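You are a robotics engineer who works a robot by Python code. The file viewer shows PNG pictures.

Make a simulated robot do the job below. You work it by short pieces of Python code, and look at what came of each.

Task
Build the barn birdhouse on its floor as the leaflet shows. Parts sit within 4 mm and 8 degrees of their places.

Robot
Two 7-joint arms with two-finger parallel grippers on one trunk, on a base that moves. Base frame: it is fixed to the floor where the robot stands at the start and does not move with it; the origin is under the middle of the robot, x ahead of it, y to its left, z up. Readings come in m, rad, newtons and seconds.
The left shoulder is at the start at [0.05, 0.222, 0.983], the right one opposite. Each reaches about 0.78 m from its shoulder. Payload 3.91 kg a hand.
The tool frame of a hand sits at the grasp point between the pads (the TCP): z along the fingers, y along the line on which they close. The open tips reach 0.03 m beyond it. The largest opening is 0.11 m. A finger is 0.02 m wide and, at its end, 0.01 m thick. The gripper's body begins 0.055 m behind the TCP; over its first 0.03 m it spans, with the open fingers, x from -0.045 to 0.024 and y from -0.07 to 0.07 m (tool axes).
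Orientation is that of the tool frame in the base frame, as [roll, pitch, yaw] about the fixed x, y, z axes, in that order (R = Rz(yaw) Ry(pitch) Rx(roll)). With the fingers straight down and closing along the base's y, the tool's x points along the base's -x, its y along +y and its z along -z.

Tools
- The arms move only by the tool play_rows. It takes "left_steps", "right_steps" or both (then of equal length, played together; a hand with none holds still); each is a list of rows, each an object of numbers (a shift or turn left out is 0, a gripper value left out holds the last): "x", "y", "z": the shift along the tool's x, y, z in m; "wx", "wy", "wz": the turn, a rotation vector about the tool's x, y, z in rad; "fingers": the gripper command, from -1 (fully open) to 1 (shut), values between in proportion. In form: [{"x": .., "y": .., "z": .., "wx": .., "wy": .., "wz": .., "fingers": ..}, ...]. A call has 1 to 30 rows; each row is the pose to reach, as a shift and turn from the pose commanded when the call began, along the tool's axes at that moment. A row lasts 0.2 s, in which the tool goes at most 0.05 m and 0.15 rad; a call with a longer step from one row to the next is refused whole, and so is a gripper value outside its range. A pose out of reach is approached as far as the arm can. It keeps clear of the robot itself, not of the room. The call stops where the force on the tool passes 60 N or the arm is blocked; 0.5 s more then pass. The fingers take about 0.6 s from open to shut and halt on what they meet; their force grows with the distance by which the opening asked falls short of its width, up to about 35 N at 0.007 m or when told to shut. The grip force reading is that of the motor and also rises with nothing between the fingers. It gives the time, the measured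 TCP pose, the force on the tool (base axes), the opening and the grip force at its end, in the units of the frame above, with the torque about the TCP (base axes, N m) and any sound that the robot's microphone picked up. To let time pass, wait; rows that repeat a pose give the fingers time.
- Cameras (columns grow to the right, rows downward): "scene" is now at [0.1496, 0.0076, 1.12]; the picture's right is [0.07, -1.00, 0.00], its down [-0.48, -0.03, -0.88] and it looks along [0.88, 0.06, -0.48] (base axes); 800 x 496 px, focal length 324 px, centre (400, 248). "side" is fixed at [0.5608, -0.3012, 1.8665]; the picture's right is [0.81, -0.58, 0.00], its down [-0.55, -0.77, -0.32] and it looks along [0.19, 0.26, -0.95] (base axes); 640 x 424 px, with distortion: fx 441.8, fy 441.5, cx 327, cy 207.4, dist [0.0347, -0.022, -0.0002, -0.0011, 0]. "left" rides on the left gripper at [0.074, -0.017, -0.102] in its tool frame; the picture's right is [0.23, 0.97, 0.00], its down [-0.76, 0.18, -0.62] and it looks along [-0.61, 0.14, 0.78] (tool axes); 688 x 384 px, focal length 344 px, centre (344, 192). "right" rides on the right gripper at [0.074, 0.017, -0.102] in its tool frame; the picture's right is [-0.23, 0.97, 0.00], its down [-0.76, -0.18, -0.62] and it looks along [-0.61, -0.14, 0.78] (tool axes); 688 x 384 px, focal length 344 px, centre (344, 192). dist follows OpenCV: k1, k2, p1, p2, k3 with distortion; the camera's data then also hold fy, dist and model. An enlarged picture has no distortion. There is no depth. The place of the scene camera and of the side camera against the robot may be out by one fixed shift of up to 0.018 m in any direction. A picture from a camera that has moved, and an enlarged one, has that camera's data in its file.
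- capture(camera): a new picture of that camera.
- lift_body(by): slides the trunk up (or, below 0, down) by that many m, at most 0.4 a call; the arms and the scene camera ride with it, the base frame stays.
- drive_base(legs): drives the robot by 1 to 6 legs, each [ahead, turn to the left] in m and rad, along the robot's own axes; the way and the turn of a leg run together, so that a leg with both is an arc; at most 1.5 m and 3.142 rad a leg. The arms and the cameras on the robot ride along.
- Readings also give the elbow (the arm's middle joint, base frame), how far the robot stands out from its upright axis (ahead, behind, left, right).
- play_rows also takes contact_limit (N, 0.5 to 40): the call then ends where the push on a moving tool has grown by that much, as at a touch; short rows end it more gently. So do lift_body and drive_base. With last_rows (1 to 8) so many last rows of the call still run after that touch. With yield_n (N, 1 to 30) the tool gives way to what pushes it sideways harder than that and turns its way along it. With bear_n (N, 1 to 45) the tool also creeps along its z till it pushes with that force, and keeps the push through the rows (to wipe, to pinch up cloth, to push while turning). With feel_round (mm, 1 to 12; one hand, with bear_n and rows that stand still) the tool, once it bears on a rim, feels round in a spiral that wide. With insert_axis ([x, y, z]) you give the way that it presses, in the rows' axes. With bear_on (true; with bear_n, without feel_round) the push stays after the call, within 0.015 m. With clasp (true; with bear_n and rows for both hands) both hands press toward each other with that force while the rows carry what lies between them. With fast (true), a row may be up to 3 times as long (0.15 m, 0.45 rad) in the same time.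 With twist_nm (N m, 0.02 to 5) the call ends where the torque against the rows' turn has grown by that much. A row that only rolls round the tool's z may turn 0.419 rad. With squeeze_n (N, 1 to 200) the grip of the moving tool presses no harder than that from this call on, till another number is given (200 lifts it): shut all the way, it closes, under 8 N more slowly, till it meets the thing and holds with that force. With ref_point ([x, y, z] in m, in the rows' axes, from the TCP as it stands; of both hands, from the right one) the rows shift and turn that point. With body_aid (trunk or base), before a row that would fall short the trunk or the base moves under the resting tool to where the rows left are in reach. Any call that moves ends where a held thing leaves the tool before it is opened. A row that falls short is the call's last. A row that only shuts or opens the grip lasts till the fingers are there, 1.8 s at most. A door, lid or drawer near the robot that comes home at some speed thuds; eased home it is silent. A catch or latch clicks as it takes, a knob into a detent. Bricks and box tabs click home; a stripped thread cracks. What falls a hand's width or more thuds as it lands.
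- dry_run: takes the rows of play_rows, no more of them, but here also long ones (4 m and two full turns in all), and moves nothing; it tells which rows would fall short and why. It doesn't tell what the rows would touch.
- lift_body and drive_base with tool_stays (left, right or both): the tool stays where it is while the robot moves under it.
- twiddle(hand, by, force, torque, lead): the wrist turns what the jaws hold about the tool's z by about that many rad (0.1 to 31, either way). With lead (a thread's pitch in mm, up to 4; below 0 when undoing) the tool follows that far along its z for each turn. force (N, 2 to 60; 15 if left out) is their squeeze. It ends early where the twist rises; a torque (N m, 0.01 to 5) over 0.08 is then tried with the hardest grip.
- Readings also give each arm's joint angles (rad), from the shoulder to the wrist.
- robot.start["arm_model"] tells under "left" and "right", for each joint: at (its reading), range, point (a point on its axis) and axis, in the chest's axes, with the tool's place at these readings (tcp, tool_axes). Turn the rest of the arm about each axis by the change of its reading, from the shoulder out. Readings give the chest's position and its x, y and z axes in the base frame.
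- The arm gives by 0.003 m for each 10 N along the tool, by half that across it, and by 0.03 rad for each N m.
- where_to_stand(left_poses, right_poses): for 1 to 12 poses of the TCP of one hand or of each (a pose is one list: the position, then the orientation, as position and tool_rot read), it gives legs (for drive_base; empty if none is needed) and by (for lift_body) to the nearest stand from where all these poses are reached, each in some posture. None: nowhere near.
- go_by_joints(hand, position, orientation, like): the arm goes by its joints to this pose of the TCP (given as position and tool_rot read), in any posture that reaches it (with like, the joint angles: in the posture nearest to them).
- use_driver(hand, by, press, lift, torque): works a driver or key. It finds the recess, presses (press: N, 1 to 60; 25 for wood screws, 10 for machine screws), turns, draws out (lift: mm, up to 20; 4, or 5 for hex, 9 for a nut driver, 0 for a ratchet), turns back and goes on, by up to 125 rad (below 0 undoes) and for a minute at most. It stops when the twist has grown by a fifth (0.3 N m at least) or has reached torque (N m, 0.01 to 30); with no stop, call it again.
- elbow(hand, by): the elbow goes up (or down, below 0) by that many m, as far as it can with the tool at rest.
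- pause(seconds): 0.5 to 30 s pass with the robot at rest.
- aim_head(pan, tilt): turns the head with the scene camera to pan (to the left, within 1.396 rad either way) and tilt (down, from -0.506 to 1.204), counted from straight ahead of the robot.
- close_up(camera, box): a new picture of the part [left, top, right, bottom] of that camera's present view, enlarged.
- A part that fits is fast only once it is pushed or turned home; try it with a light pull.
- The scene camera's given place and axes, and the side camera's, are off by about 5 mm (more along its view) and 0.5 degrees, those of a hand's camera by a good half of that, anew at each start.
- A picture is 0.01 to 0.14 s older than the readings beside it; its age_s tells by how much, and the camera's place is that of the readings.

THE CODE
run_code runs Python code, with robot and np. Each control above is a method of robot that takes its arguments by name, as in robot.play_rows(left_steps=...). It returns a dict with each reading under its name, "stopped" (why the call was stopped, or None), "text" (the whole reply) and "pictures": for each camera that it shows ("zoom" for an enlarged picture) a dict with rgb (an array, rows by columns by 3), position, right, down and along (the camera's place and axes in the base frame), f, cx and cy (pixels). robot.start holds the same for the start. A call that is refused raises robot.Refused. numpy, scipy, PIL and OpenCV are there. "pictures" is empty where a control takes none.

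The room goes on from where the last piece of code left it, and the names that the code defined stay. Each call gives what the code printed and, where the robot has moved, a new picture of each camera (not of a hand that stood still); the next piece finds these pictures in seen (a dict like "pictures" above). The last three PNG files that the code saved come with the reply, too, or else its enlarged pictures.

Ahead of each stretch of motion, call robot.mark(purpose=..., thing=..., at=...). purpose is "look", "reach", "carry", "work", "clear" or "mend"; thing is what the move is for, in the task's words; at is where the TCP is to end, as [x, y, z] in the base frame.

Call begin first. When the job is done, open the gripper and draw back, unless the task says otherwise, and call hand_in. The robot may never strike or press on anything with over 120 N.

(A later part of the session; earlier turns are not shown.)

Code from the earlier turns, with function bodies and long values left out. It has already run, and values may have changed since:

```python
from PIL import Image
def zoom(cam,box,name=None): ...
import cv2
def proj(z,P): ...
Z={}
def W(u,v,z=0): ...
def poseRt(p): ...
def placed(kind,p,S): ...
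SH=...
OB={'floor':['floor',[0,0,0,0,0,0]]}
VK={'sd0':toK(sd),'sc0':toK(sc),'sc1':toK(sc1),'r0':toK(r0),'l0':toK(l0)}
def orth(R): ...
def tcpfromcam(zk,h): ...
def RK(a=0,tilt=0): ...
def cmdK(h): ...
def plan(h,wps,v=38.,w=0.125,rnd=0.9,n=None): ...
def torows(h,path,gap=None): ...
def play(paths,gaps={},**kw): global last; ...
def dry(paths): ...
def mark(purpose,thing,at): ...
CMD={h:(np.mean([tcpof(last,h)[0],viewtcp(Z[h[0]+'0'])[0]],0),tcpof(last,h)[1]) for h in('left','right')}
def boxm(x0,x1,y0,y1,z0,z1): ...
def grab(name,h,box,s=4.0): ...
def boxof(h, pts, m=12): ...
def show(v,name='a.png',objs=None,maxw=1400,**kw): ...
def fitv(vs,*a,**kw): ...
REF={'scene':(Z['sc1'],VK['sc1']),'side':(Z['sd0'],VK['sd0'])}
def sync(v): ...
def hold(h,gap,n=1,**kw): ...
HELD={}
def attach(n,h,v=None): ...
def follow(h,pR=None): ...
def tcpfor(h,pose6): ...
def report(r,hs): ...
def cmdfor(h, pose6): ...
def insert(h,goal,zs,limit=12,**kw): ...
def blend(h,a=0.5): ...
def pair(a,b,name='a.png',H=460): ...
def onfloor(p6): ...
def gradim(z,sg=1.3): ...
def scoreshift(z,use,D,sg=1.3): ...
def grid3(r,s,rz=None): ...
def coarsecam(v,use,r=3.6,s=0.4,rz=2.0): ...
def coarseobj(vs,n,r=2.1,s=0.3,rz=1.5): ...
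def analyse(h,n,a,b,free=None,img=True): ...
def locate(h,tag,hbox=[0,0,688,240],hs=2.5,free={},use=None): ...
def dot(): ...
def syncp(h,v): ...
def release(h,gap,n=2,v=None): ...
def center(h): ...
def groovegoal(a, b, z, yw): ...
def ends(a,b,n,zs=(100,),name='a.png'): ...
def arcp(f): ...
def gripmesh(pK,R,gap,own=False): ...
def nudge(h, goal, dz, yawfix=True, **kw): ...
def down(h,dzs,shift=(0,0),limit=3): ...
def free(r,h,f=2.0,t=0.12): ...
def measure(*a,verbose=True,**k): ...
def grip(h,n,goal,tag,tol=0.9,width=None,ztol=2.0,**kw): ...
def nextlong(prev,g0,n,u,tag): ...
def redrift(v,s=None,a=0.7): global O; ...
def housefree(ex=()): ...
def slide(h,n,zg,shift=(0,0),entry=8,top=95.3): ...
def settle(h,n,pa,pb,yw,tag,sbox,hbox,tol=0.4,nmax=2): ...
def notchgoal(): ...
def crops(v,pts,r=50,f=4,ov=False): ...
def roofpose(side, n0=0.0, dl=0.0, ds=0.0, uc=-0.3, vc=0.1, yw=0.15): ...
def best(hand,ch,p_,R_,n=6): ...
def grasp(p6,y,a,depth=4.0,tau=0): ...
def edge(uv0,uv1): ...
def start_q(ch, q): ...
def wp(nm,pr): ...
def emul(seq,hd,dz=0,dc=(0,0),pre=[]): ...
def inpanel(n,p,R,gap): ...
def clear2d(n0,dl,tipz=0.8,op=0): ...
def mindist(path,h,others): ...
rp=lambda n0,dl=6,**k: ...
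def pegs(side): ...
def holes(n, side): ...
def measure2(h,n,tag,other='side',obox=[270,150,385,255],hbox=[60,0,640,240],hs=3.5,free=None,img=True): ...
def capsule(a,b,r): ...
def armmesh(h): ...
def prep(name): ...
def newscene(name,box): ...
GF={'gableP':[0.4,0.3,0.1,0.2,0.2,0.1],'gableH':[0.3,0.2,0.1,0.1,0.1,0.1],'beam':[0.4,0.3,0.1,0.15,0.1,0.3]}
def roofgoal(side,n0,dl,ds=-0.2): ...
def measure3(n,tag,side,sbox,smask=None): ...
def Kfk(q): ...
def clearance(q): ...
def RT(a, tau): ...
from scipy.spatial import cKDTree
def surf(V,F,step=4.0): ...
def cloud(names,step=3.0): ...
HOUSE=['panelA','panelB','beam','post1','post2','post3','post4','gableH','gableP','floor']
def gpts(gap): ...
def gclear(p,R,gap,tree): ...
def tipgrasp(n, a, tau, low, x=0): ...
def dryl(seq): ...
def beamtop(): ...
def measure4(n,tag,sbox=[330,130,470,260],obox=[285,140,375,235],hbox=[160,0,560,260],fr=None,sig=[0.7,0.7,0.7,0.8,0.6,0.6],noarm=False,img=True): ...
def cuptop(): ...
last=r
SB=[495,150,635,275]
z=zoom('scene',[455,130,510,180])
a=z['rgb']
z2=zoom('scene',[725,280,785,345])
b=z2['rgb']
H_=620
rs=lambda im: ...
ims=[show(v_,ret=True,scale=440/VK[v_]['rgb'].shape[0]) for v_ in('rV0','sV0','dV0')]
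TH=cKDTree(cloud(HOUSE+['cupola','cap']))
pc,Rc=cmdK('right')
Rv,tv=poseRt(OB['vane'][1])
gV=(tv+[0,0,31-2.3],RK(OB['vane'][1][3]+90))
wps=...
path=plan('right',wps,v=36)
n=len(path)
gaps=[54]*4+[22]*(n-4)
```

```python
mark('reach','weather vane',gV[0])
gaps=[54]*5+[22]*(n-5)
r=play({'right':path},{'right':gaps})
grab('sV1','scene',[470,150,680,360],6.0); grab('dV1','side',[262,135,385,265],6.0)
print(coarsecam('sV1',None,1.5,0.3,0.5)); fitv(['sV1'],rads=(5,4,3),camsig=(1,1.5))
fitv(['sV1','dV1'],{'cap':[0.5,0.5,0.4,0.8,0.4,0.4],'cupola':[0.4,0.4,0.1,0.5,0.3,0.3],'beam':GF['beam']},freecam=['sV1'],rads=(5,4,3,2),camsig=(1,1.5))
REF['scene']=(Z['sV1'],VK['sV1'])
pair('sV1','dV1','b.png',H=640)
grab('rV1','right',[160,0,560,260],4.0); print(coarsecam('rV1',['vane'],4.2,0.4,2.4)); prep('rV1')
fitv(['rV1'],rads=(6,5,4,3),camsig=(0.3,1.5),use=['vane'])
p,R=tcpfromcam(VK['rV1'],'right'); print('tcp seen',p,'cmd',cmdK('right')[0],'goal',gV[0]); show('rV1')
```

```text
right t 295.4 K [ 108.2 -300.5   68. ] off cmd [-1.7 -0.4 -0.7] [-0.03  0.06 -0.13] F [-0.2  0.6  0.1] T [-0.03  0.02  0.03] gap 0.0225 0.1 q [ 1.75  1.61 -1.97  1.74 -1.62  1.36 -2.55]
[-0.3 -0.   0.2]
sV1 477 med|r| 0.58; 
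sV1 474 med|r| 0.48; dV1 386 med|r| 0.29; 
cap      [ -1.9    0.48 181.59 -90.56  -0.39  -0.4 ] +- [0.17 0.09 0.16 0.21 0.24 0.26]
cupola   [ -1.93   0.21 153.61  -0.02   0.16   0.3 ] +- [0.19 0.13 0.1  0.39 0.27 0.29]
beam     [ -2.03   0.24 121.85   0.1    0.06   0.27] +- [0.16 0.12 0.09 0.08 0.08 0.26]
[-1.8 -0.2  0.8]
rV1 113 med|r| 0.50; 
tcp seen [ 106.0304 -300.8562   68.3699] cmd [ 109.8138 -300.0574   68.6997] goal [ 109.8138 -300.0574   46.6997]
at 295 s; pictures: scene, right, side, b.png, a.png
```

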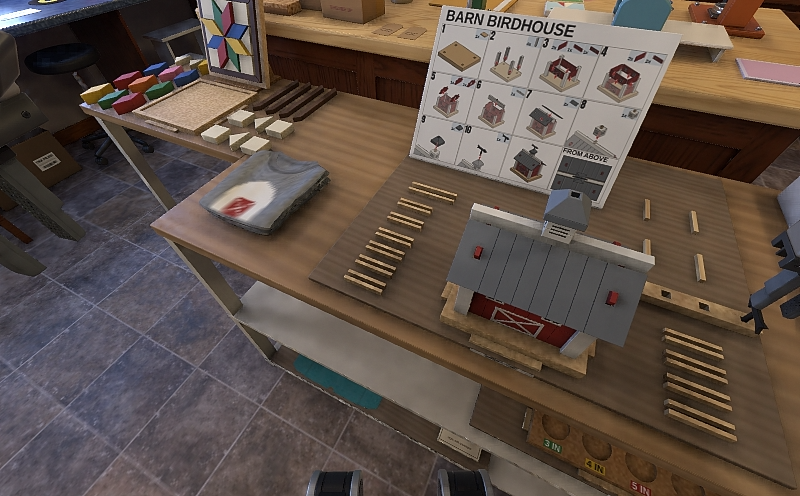

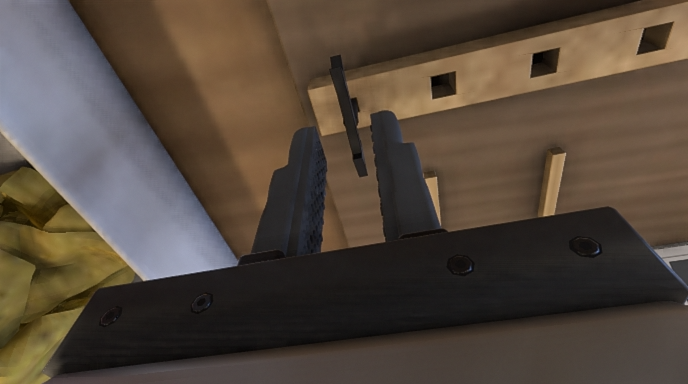

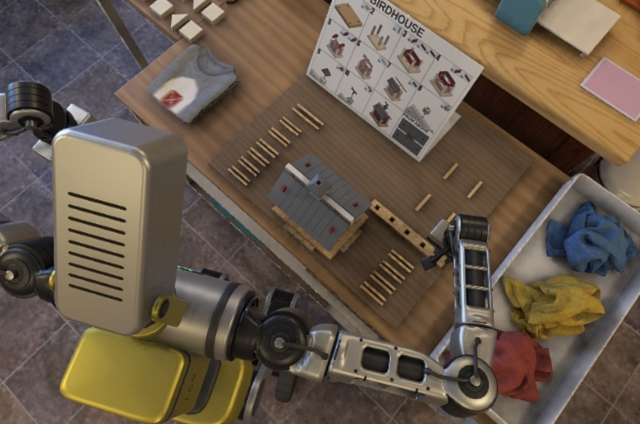

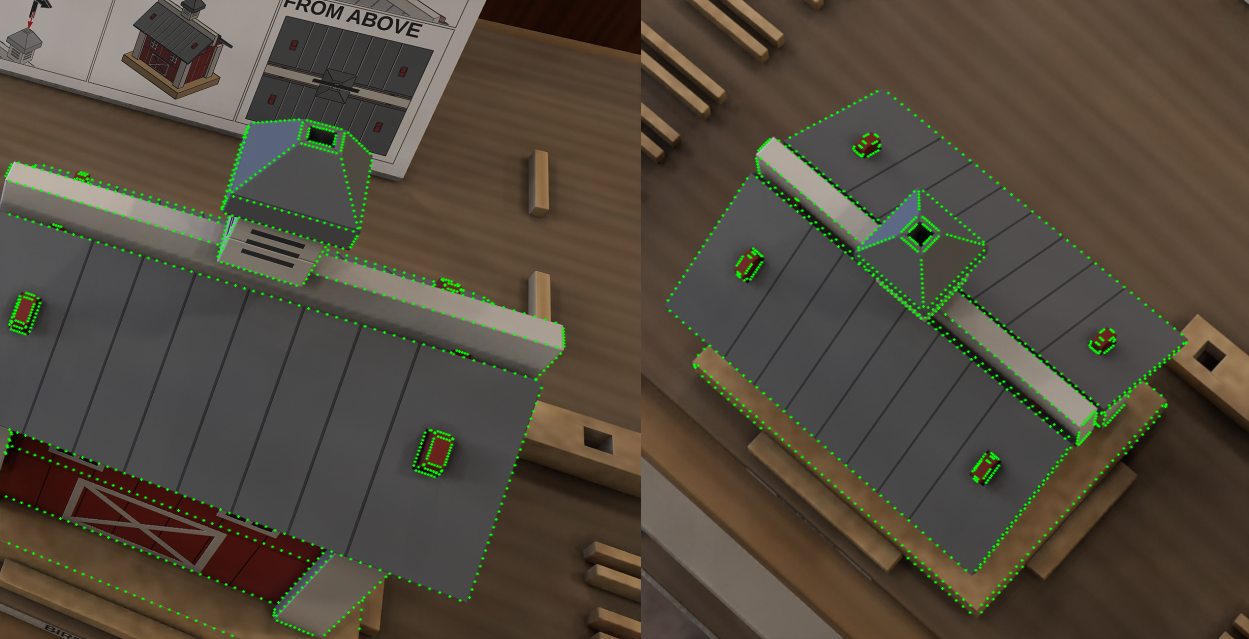

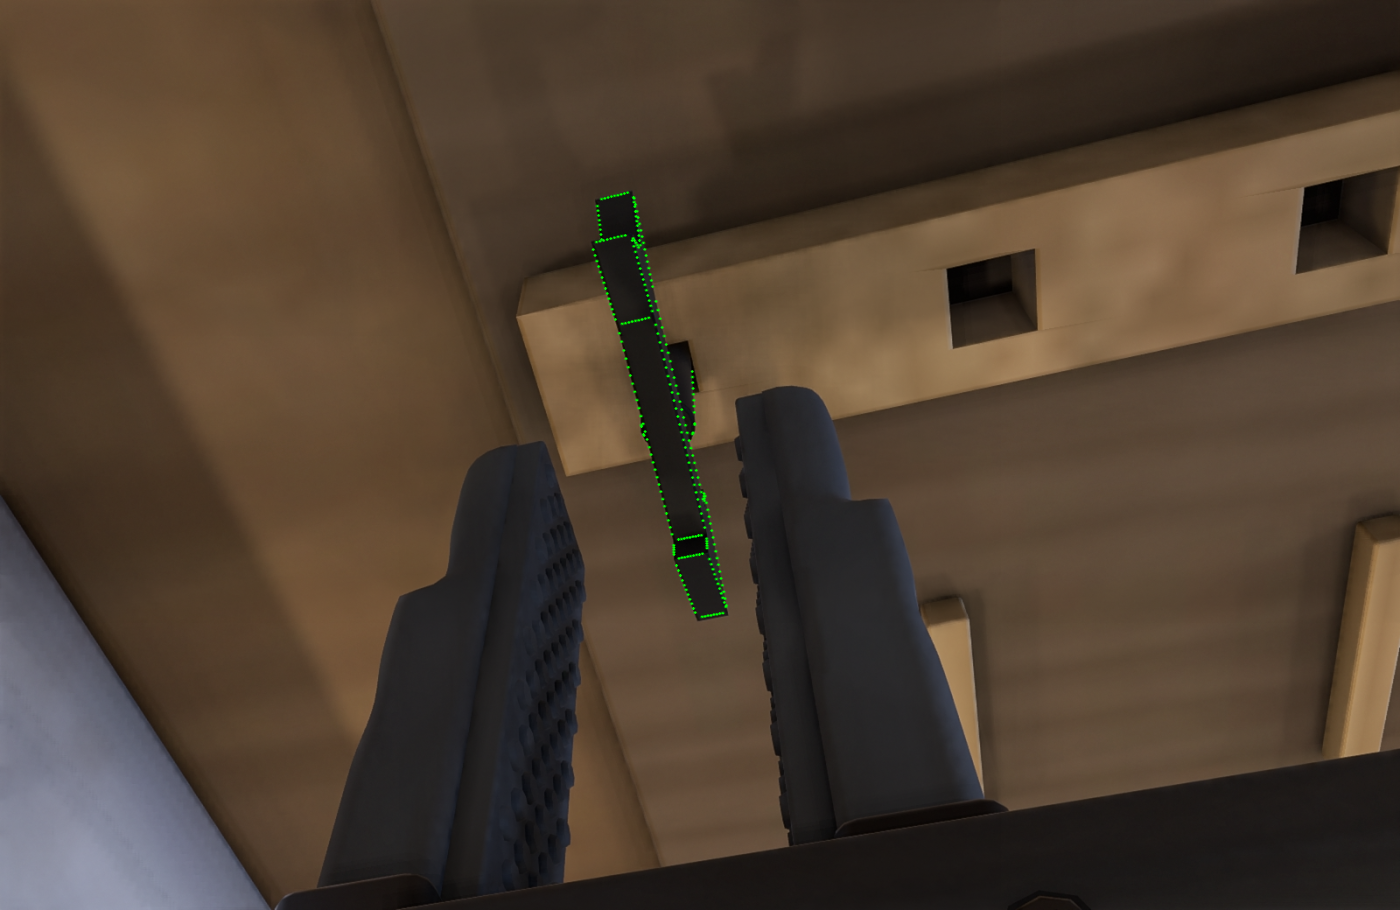

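```python
gV=(tv+[0,0,31-2.0],gV[1])
pc,Rc=cmdK('right'); e=gV[0]-p; e[0]-=0.9; e[1]-=0.2
r=play({'right':[(pc+[e[0],e[1],-9],Rc),(pc+e+[0,0,4],Rc),(pc+e,Rc)]})
grab('rV2','right',[200,0,500,230],5.0); print(coarsecam('rV2',['vane'],4.2,0.4,2.4)); prep('rV2')
fitv(['rV2'],rads=(6,5,4,3),camsig=(0.3,1.5),use=['vane'])
p,R=tcpfromcam(VK['rV2'],'right'); print('tcp seen',p,'err tool',(gV[0]-p)@R,'rot',np.degrees(cv2.Rodrigues(orth(R@gV[1].T))[0].ravel()))
grab('sV2','scene',[715,265,800,350],6.0)
ims=[(255*(np.clip(Z[v_]['rgb']/255.,0,1)**0.55)).astype(np.uint8) for v_ in('rV2','sV2')]
H_=700; Image.fromarray(np.concatenate([cv2.resize(i,(int(i.shape[1]*H_/i.shape[0]),H_),interpolation=cv2.INTER_CUBIC) for i in ims],1)).save('b.png'); show('rV2',maxw=900)
```

```text
right t 296.4 K [ 110.3 -299.7   47.4] off cmd [-2.4 -0.3  0.1] [-0.03 -0.06 -0.13] F [ 0.6 -0.7  0.7] T [ 0.02  0.01 -0.01] gap 0.0225 0.0 q [ 1.71  1.58 -2.    1.71 -1.61  1.28 -2.55]
[-1.  -0.6 -1.2]
rV2 140 med|r| 0.56; 
tcp seen [ 110.0006 -300.2243   45.6073] err tool [ 0.1839  0.1682 -1.3926] rot [ 0.054  -0.1195 -0.0632]
at 296 s; pictures: scene, right, side, a.png
```

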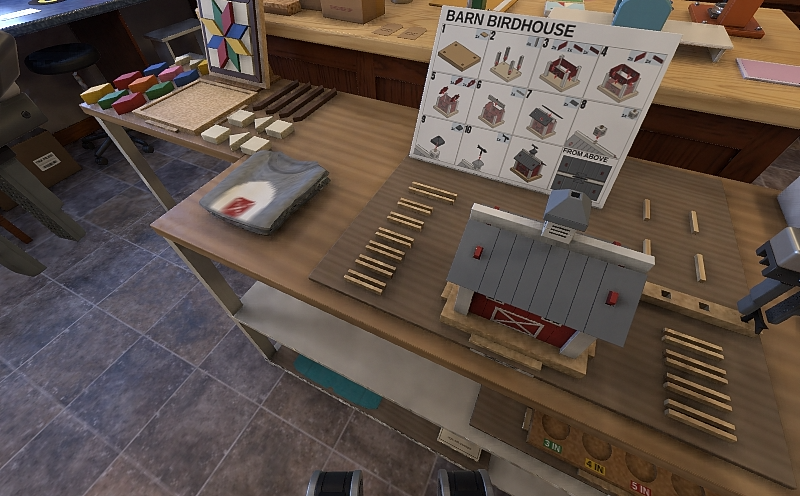

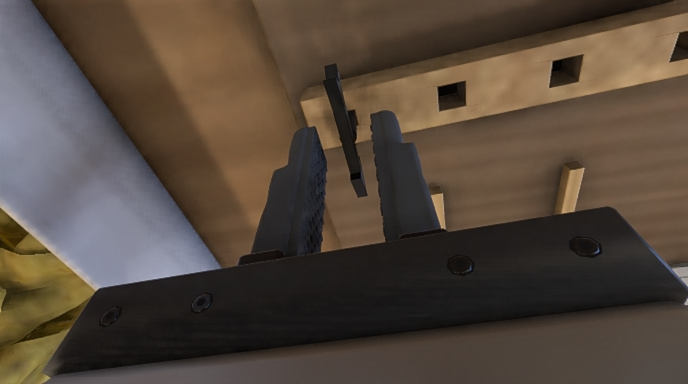

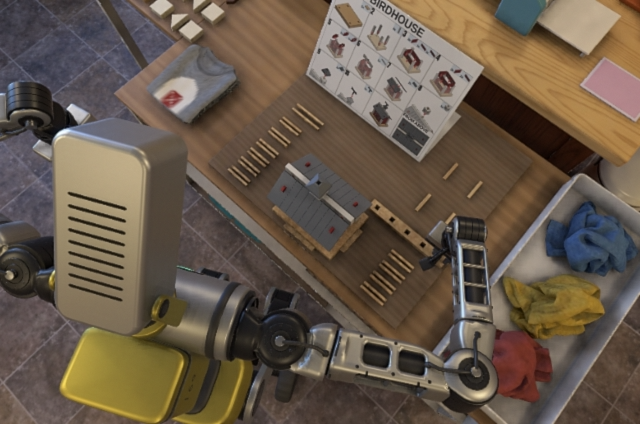

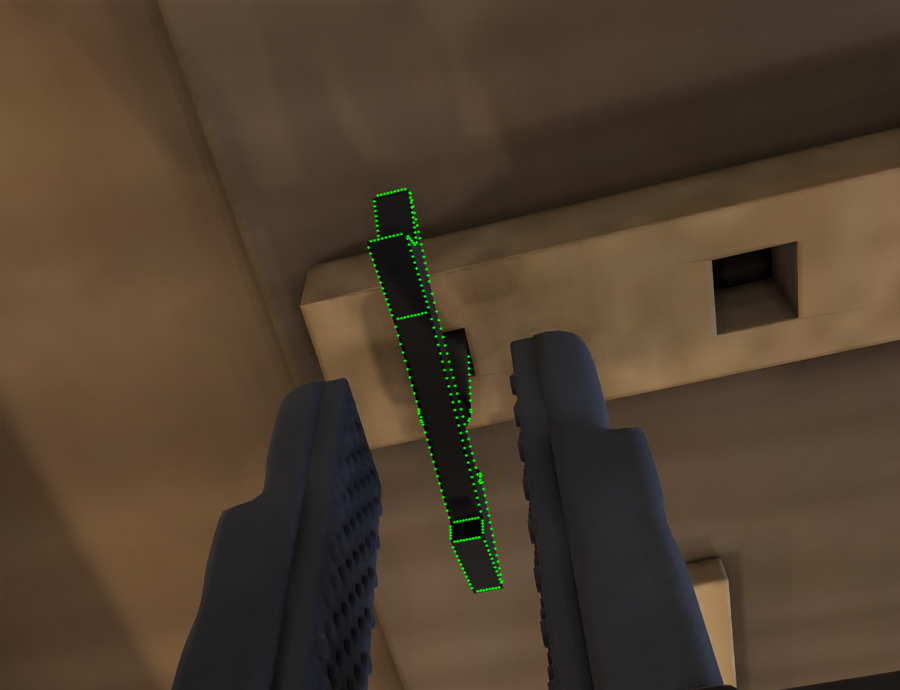

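```python
im=(255*(np.clip(Z['sV2']['rgb']/255.,0,1)**0.5)).astype(np.uint8)
V=VK['sV2']; f_=2; im=cv2.resize(im,None,fx=f_,fy=f_,interpolation=cv2.INTER_CUBIC)
print(coarsecam('sV2',['vane'],3,0.3,0))
for dz_,col in((0,(0,255,0)),):
    pts=np.array([p+R@[x,y,31] for y in(-11.2,11.2,21) for x in(-9.6,9.6)]+[tv+[0,0,-4]])
    for u_,v_ in proj(V,pts): cv2.circle(im,(int(u_*f_),int(v_*f_)),3,col,-1)
Image.fromarray(im).save('a.png')
```

```text
[ 0.  0. -0.]
at 296 s; pictures: a.png
```

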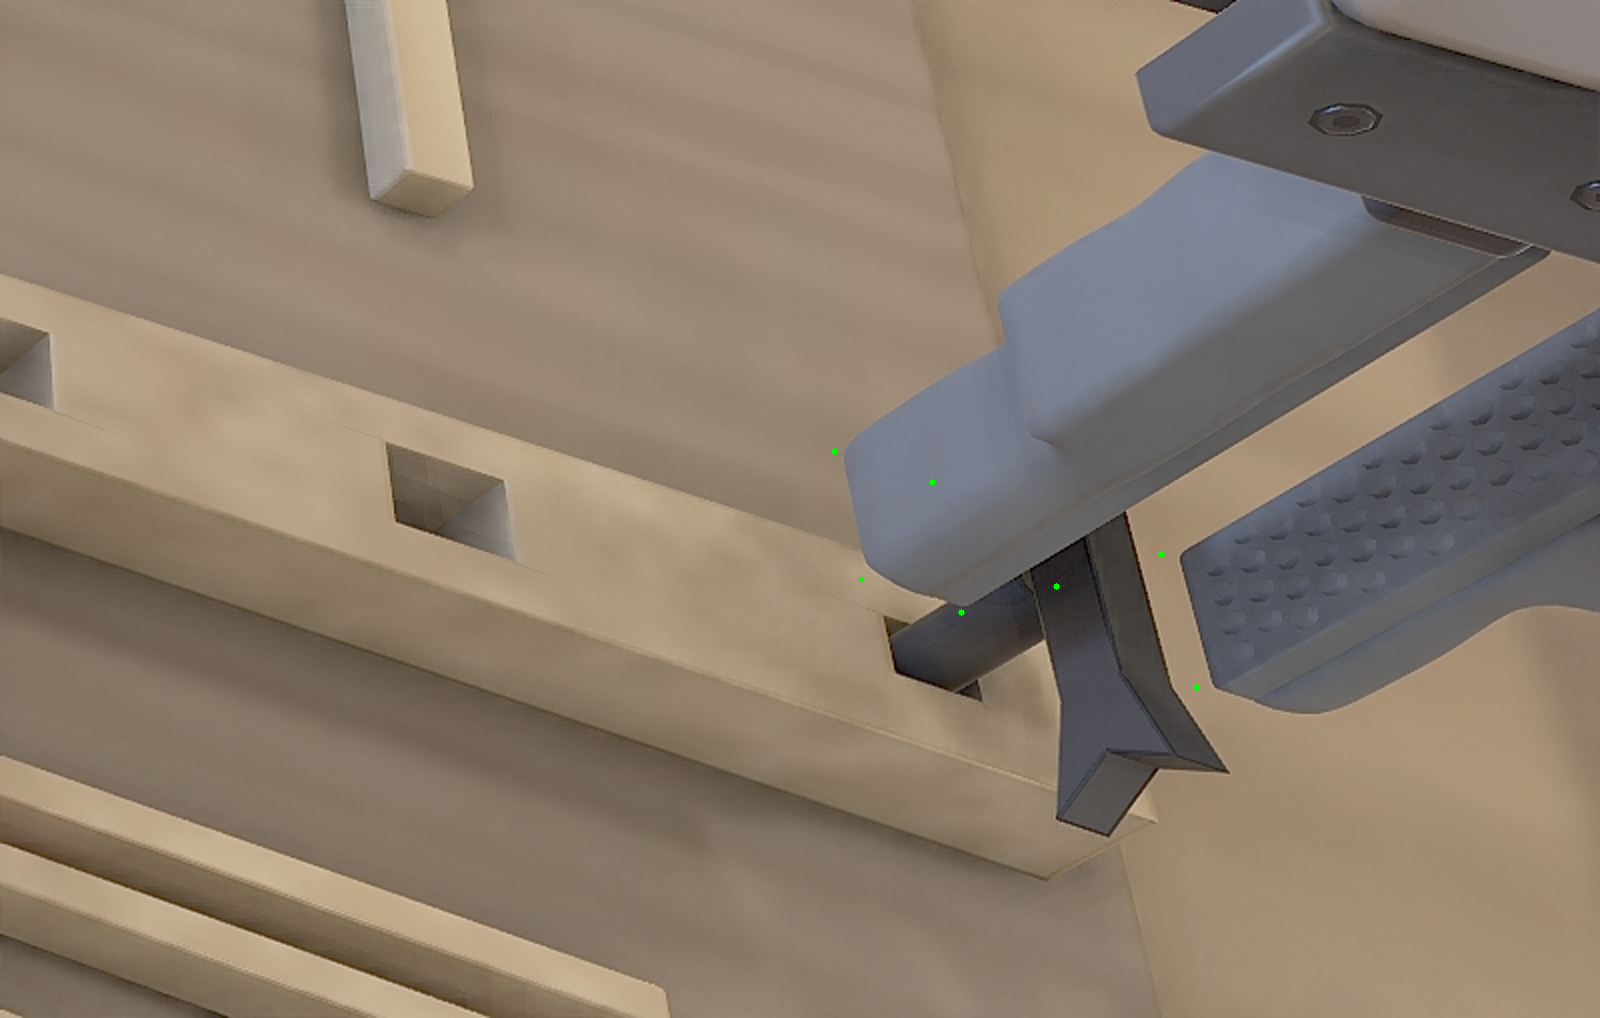

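```python
r=hold('right',0); print(last['right_finger_gap'])
grab('rV3','right',[200,0,500,230],5.0); print(coarsecam('rV3',['vane'],4.2,0.4,2.4)); prep('rV3')
fitv(['rV3'],{'vane':[0.3,0.3,0.1,0.8,0.6,0.6]},rads=(6,5,4,3),camsig=(0.2,1.0),use=['vane'])
attach('vane','right','rV3'); show('rV3',maxw=900)
```

```text
right t 296.9 K [ 110.3 -299.7   47.3] off cmd [-2.4 -0.3  0. ] [-0.03 -0.06 -0.25] F [ 0.2  0.6 -0.7] T [0.   0.   0.02] gap 0.0039 35.5 q [ 1.71  1.58 -2.    1.71 -1.61  1.28 -2.55]
0.0039
[-1.4 -0.2  0. ]
rV3 59 med|r| 0.55; 
vane     [ 109.88 -300.08   18.01  -90.12    0.56   -0.3 ] +- [0.2  0.2  0.1  0.26 0.27 0.32]
in hand [-0.32 -0.25 28.67] [[0.001, -1.0, 0.003], [-1.0, -0.001, -0.01], [0.01, -0.003, -1.0]]
at 297 s; pictures: scene, right, side, a.png
```

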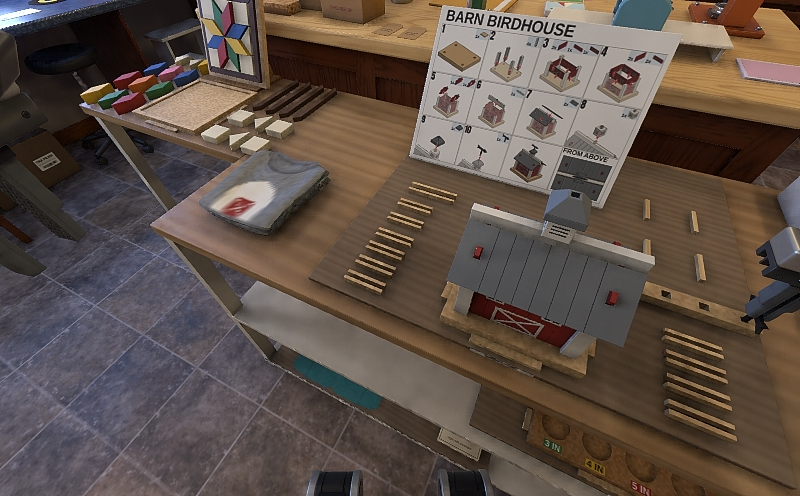

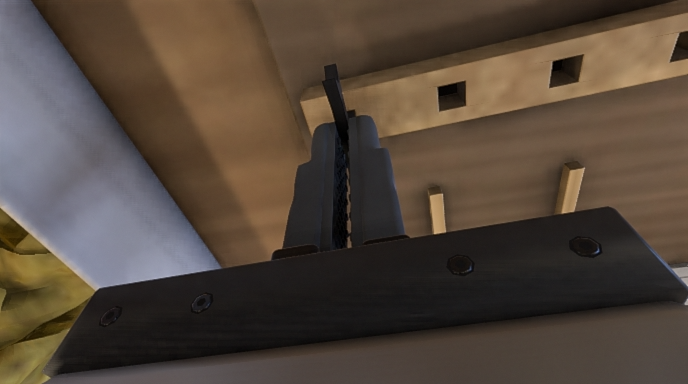

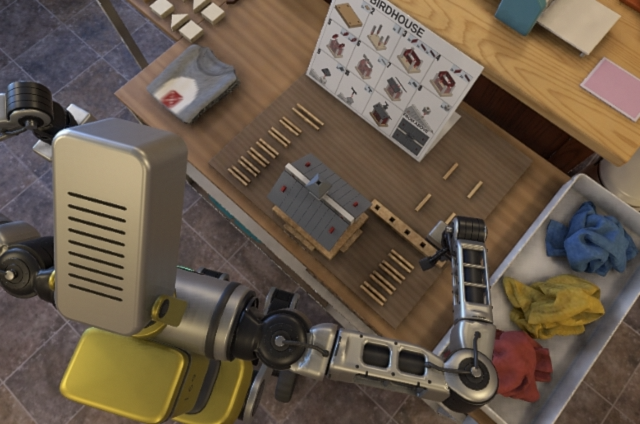

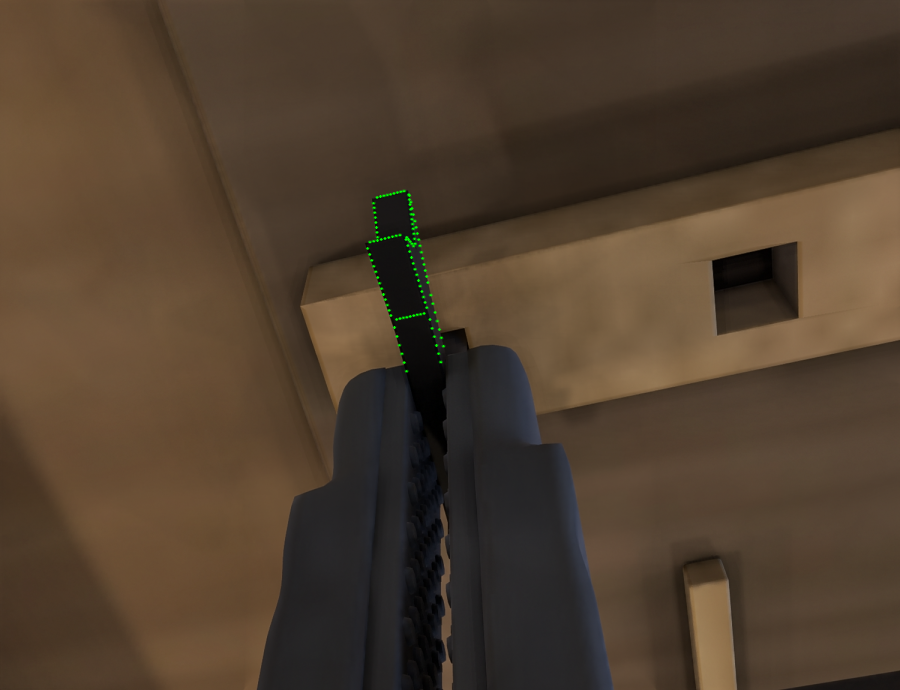

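```python
def captop():
    Rb,tb=poseRt(OB['cap'][1]); return np.r_[tb+Rb@[0,0,SH['kh']],-180.0,0,0]
n_,Rh,th=HELD['right']; M=np.round(Rh); rv=cv2.Rodrigues(orth(Rh@M.T))[0].ravel(); rv[[0,2]]=0; HELD['right']=(n_,cv2.Rodrigues(rv)[0]@M,th)
pc,Rc=cmdK('right'); hv=tcpfor('right',captop()+[0,0,46,0,0,0]); print(captop(),hv[0],np.round(hv[1],3))
mark('carry','weather vane',hv[0]-[0,0,24])
first=[(pc+[-0.3,0,dz_],Rc) for dz_ in(4,11,21)]
keep=CMD['right']; CMD['right']=(W(*first[-1][0]),keep[1])
wps=[(pc+[-3,4,80],Rc),(np.array([70,-200,235.]),RK(-35)),(hv[0]+[10,-40,16],RK(-85)),hv]
rest=plan('right',wps,v=36); CMD['right']=keep
path=first+rest
n_,Rh,th=HELD['right']; CP=np.concatenate([surf(m[0],m[1],4) for m in placed('vane',np.zeros(6),dict(SH,vs=39))]); TH=cKDTree(cloud(HOUSE+['cupola','cap']))
print(len(path),[round(gclear(p_,R_,5,TH)) for p_,R_ in path]); print([round(float(TH.query(CP@(R_@Rh).T+p_+R_@th)[0].min())) for p_,R_ in path]); print(dryl(path))
```

```text
[  -2.0832    0.654   207.4448 -180.        0.        0.    ] [ -1.8282   0.8771 282.1172] [[-0.     1.    -0.   ]
 [ 1.     0.     0.003]
 [ 0.003  0.    -1.   ]]
19 [128, 129, 131, 133, 140, 139, 136, 137, 126, 118, 105, 94, 87, 88, 80, 71, 62, 49, 44]
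[198, 199, 200, 198, 193, 176, 155, 135, 118, 102, 86, 76, 64, 57, 61, 51, 37, 12, 7]
every row is in reach
at 297 s; pictures: scene, side
```

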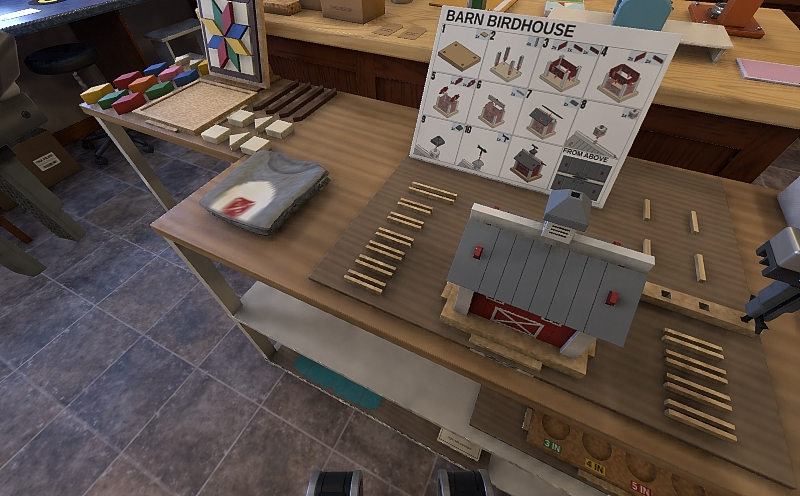

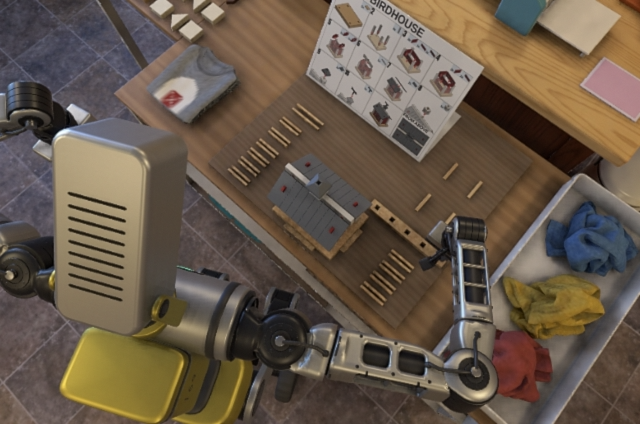

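```python
r=play({'right':path}); assert abs(last['right_finger_gap']*1000-3.9)<1
SB=[510,110,645,250]
grab('sV4','scene',SB,6.0); grab('rV4','right',[200,0,500,230],5.0); grab('dV4','side',[285,140,375,235],6.0)
follow('right',tcpfromcam(VK['rV4'],'right'))
for v_ in('sV4','rV4','dV4'): prep(v_)
show('sV4','a.png'); pair('rV4','dV4','b.png',H=620)
```

```text
right t 301.1 K [ -3.8   2.6 282.9] off cmd [-2.   1.7  0.8] [ 0.09  0.09 -0.08] F [1.1 0.1 0.8] T [-0.01  0.03 -0.02] gap 0.0039 34.9 q [ 2.08  0.85 -1.68  1.97 -1.15  1.69  0.02]
at 301 s; pictures: scene, right, side, a.png, b.png
```

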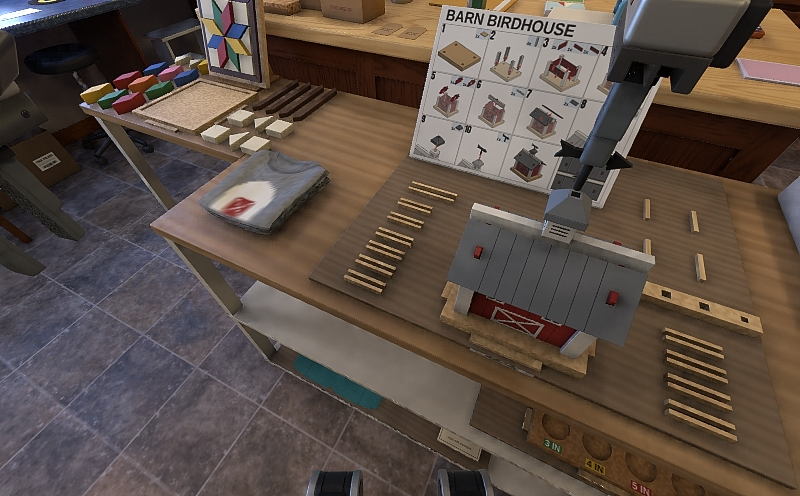

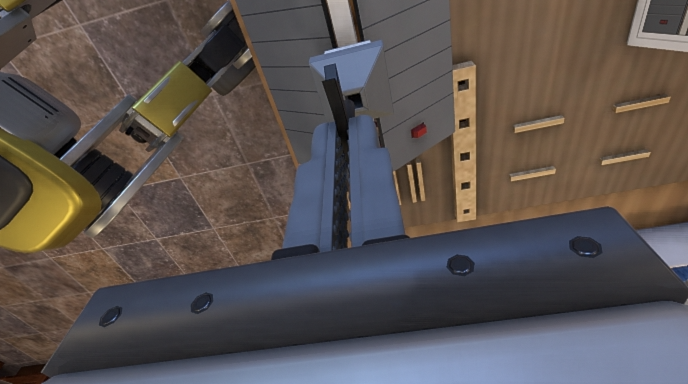

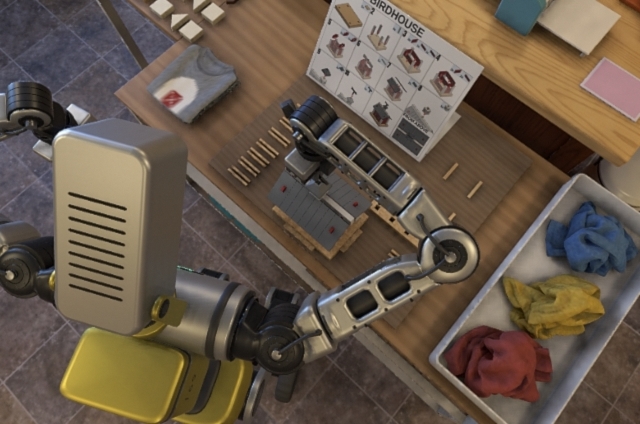

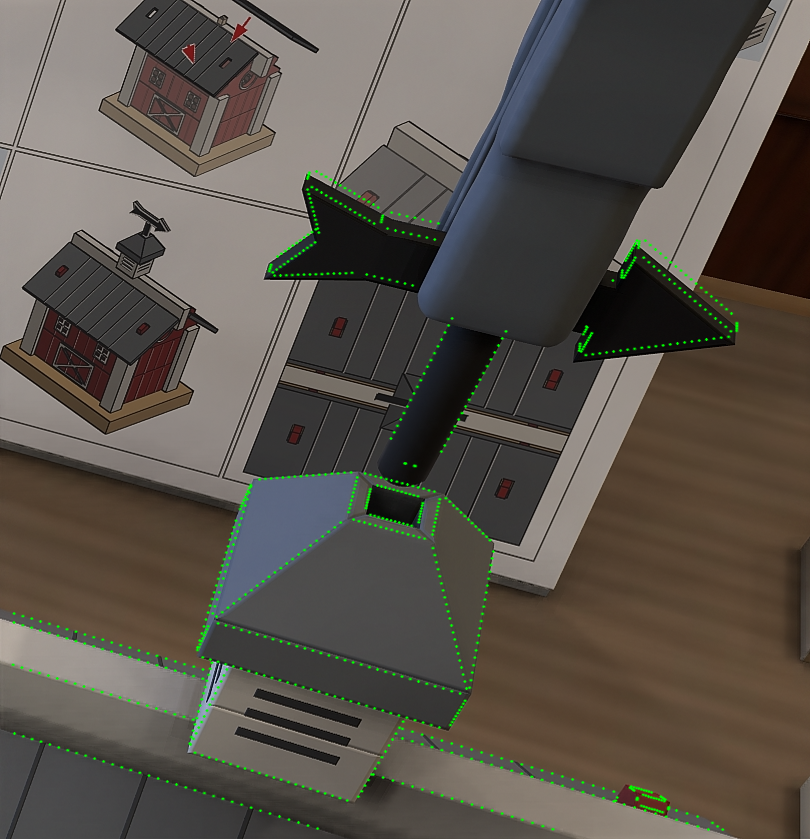

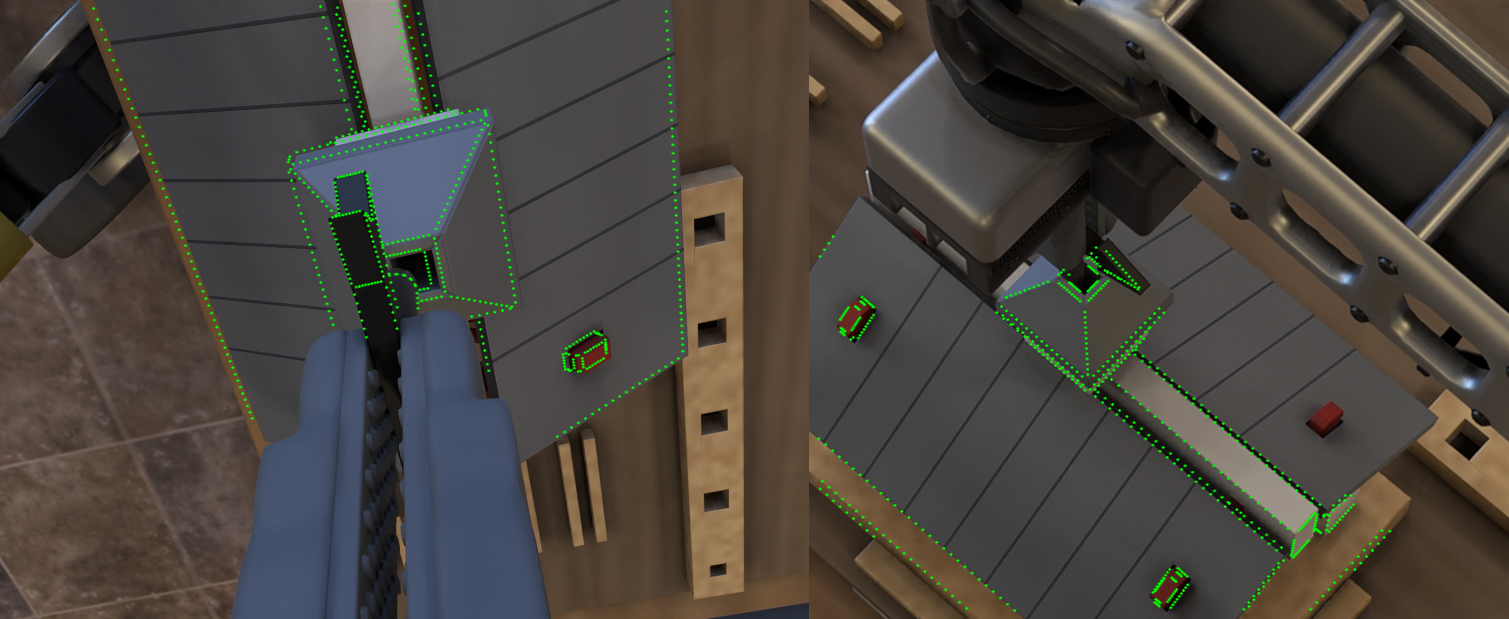

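```python
SH['vs']=35.5
measure4('vane','V5',sbox=SB,hbox=[200,0,500,230],fr={'cap':[0.3,0.3,0.1,0.4,0.2,0.2]},sig=[0.7,0.7,0.7,0.4,0.6,0.3],img=False)
def stemtip():
    Rv,tv=poseRt(OB['vane'][1]); return tv+Rv@[0,0,-SH['vs']]
print('tip - hole',stemtip()-captop()[:3])
def tipview(tag):
    ims=[]
    for v_,r_ in(('s'+tag,90),('r'+tag,80),('d'+tag,50)):
        u_,w_=proj(VK[v_],np.array([captop()[:3]+[0,0,5]]))[0]; f_=600/(2*r_)
        im=Z[v_]['rgb'][int(w_-r_):int(w_+r_),int(u_-r_):int(u_+r_)]; im=(255*(im/255.)**0.55).astype(np.uint8); im=cv2.resize(im,(600,600),interpolation=cv2.INTER_CUBIC)
        Rv,tv=poseRt(OB['vane'][1]); an=np.arange(24)*np.pi/12
        ring=np.c_[np.cos(an),np.sin(an),0*an]*SH['vr']+[0,0,-SH['vs']]
        Rb,tb=poseRt(OB['cap'][1]); sq=np.array([[a,b,SH['kh']] for a in(-1,1) for b in(-1,1)])*[SH['khole']/2,SH['khole']/2,1]
        for P_,col in((ring@Rv.T+tv,(0,255,0)),(sq@Rb.T+tb,(255,0,0))):
            for x,y in proj(VK[v_],P_): cv2.circle(im,(int((x-int(u_-r_)+0.5)*f_),int((y-int(w_-r_)+0.5)*f_)),2,col,-1)
        ims.append(im)
    Image.fromarray(np.concatenate(ims,1)).save('a.png')
tipview('V5')
```

```text
rV5 285 med|r| 0.49; dV5 196 med|r| 0.32; sV5 305 med|r| 0.45; 
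vane     [ -5.3    2.59 253.55 179.96   0.38  -0.06] +- [0.12 0.11 0.15 0.19 0.13 0.18]
cap      [ -1.86   0.4  181.6  -90.49  -0.41  -0.42] +- [0.09 0.08 0.08 0.14 0.15 0.16]
coarse [ 0.3 -0.  -0.1] [-1.2  0.3 -0.3] tcp seen [ -5.11   2.49 281.66] read [ -3.66   2.36 282.47]
in hand [-0.06 -0.18 28.11] [[-0.001, -1.0, -0.001], [-1.0, 0.001, -0.002], [0.002, 0.001, -1.0]]
tip - hole [-3.2149  2.2359 10.5977]
at 301 s; pictures: a.png
```

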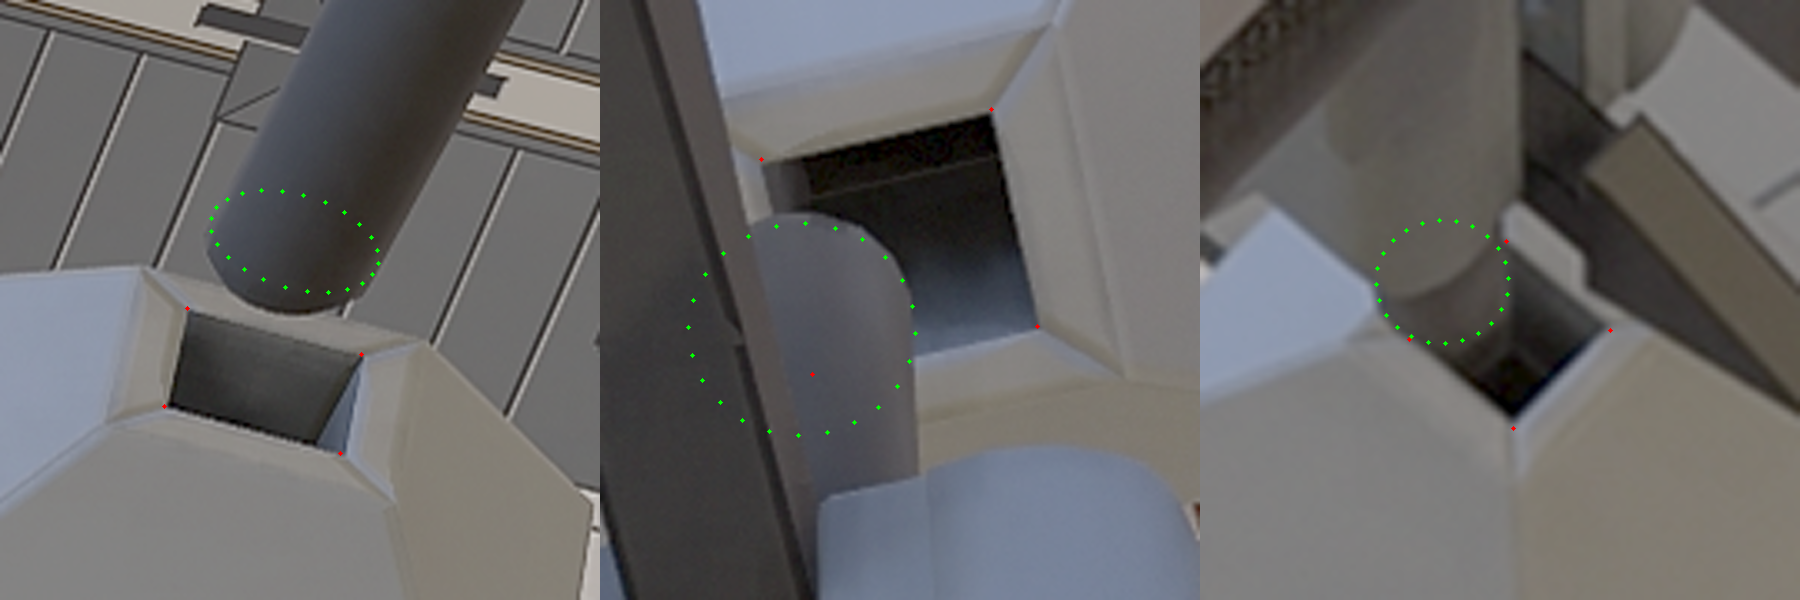

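```python
SH['vs']=36.3
pc,Rc=cmdK('right'); r=play({'right':[(pc+[2.1,-1.2,-4.8],Rc)]})
measure4('vane','V6',sbox=SB,hbox=[200,0,500,230],fr={'cap':[0.3,0.3,0.1,0.4,0.2,0.2]},sig=[0.7,0.7,0.7,0.4,0.6,0.3],img=False)
print('tip - hole',stemtip()-captop()[:3]); tipview('V6')
```

```text
right t 301.8 K [ -0.8  -0.3 277.6] off cmd [-1.1 -0.   0.3] [ 0.2   0.03 -0.03] F [-0.5  0.8  0.2] T [-0.03  0.01  0.02] gap 0.0039 34.6 q [ 2.08  0.86 -1.68  1.98 -1.16  1.68  0.01]
rV6 277 med|r| 0.43; dV6 191 med|r| 0.33; sV6 302 med|r| 0.44; 
vane     [  -2.71    0.58  249.19 -180.03    0.35   -0.08] +- [0.12 0.11 0.15 0.17 0.12 0.17]
cap      [ -1.89   0.4  181.61 -90.36  -0.44  -0.41] +- [0.09 0.08 0.08 0.14 0.15 0.16]
coarse [-0.6  0.3  0.5] [-1.8  0.9 -0.3] tcp seen [ -2.53   0.4  277.06] read [ -0.51  -0.43 277.44]
in hand [ 0.03 -0.16 27.87] [[-0.001, -1.0, -0.001], [-1.0, 0.001, -0.002], [0.002, 0.001, -1.0]]
tip - hole [-0.5819  0.1972  5.4287]
at 302 s; pictures: scene, right, side, a.png
```

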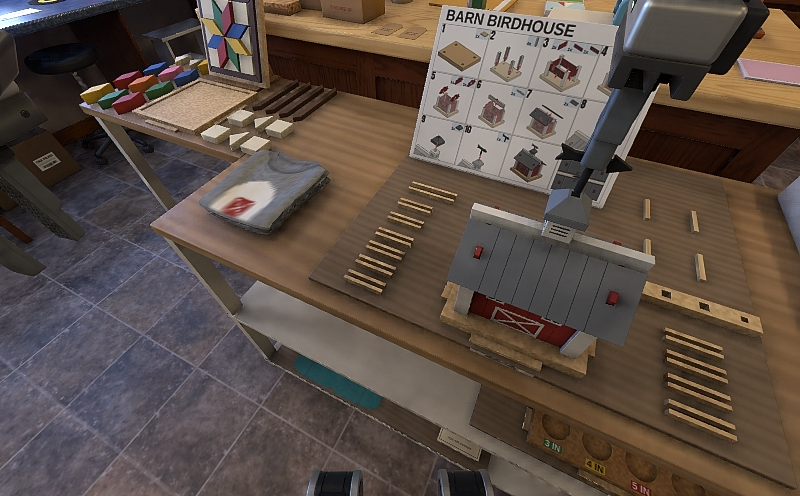

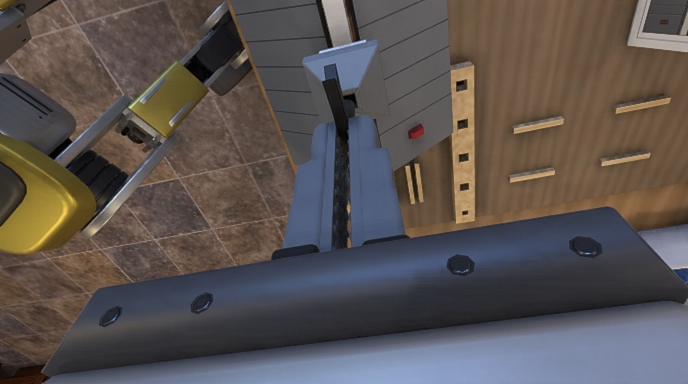

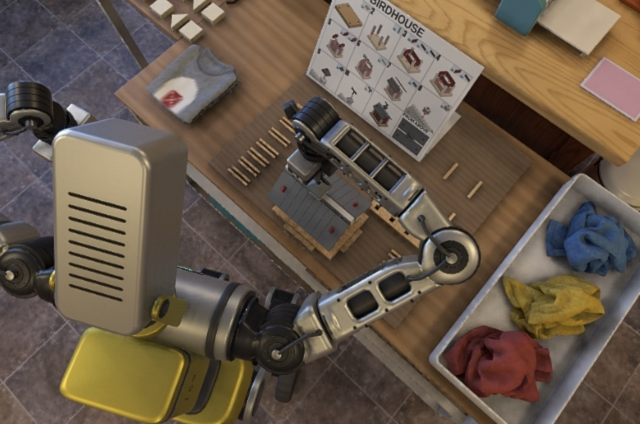

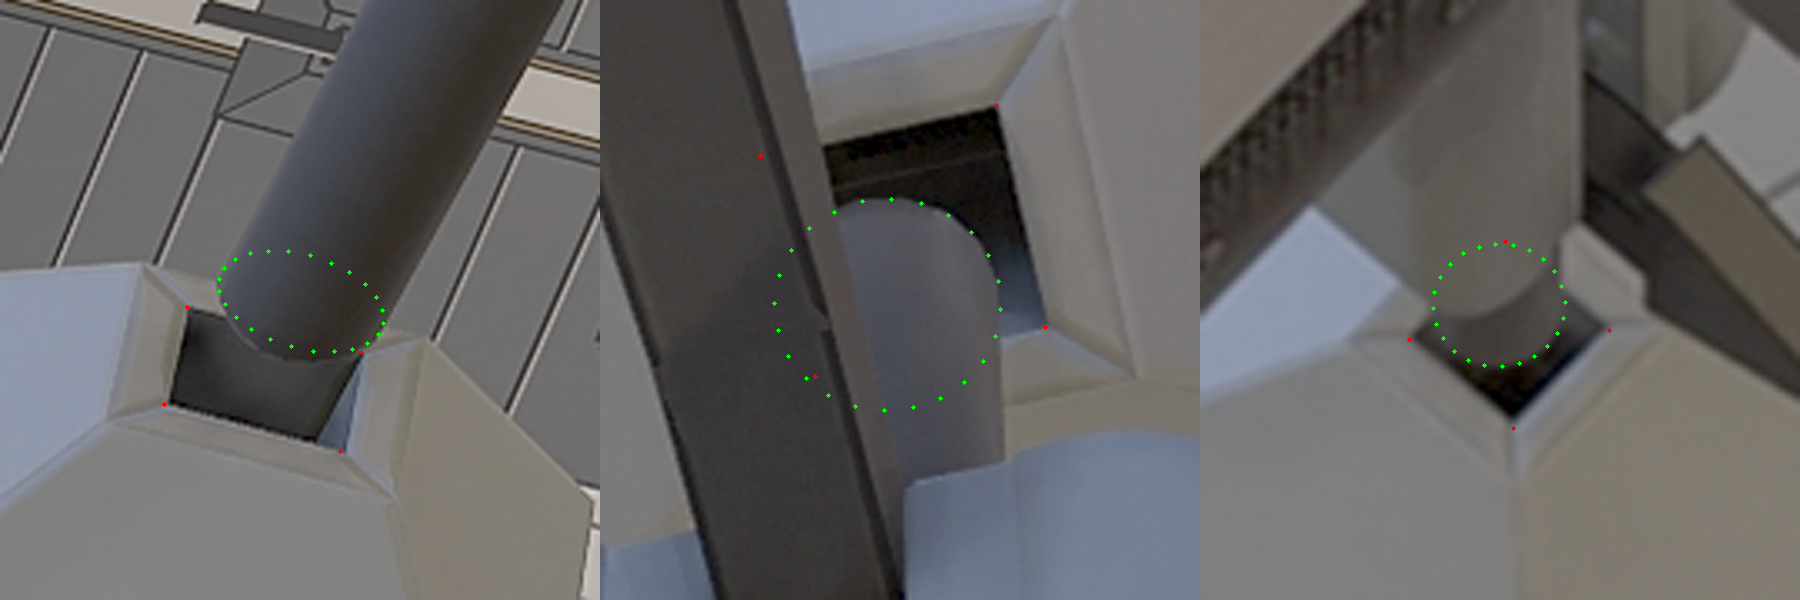

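```python
r=down('right',[1.5,3.5,5.5,7.5,10,13,16,18,20,22,24],shift=(0.5,-0.15),limit=2.5)
measure4('vane','V7',sbox=SB,hbox=[200,0,500,230],fr={'cap':[0.5,0.5,0.1,0.6,0.4,0.4]},sig=[0.7,0.7,0.7,0.4,0.6,0.3],img=True)
print('tip - hole',stemtip()-captop()[:3])
```

```text
right t 304.4 K [  0.3  -1.3 259.2] off cmd [-0.5 -0.8  5.9] [0.14 0.09 0.09] F [-0.1 -0.1  0.6] T [0.   0.02 0.05] gap 0.0039 34.8 q [ 2.04  0.87 -1.7   2.   -1.2   1.65  0.02]
  stopped: stopped in row 10 (right hand): the force on the tool changed by as much as was asked; the commanded pose now lies on the row's line, as far along as the tool got ["stopped in row 10 (right hand): the force on the tool changed by as much as was asked; the commanded pose now lies on the row's line, as far along as the tool got"]
rV7 259 med|r| 0.43; dV7 167 med|r| 0.41; sV7 281 med|r| 0.45; 
vane     [  -1.39   -0.43  230.1  -179.97    0.54    0.03] +- [0.13 0.1  0.15 0.22 0.17 0.24]
cap      [ -2.11  -0.12 181.65 -89.8   -0.2   -0.49] +- [0.1  0.08 0.08 0.13 0.2  0.23]
coarse [ 0.3  0.6 -0.1] [-1.2  0.6 -0.6] tcp seen [ -1.12  -0.6  258.26] read [  0.37  -0.89 258.48]
in hand [ 0.03 -0.21 28.17] [[0.0, -1.0, -0.005], [-1.0, -0.0, -0.002], [0.002, 0.005, -1.0]]
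tip - hole [  0.9111  -0.0541 -13.7092]
at 304 s; pictures: scene, right, side, a.png, b.png
```

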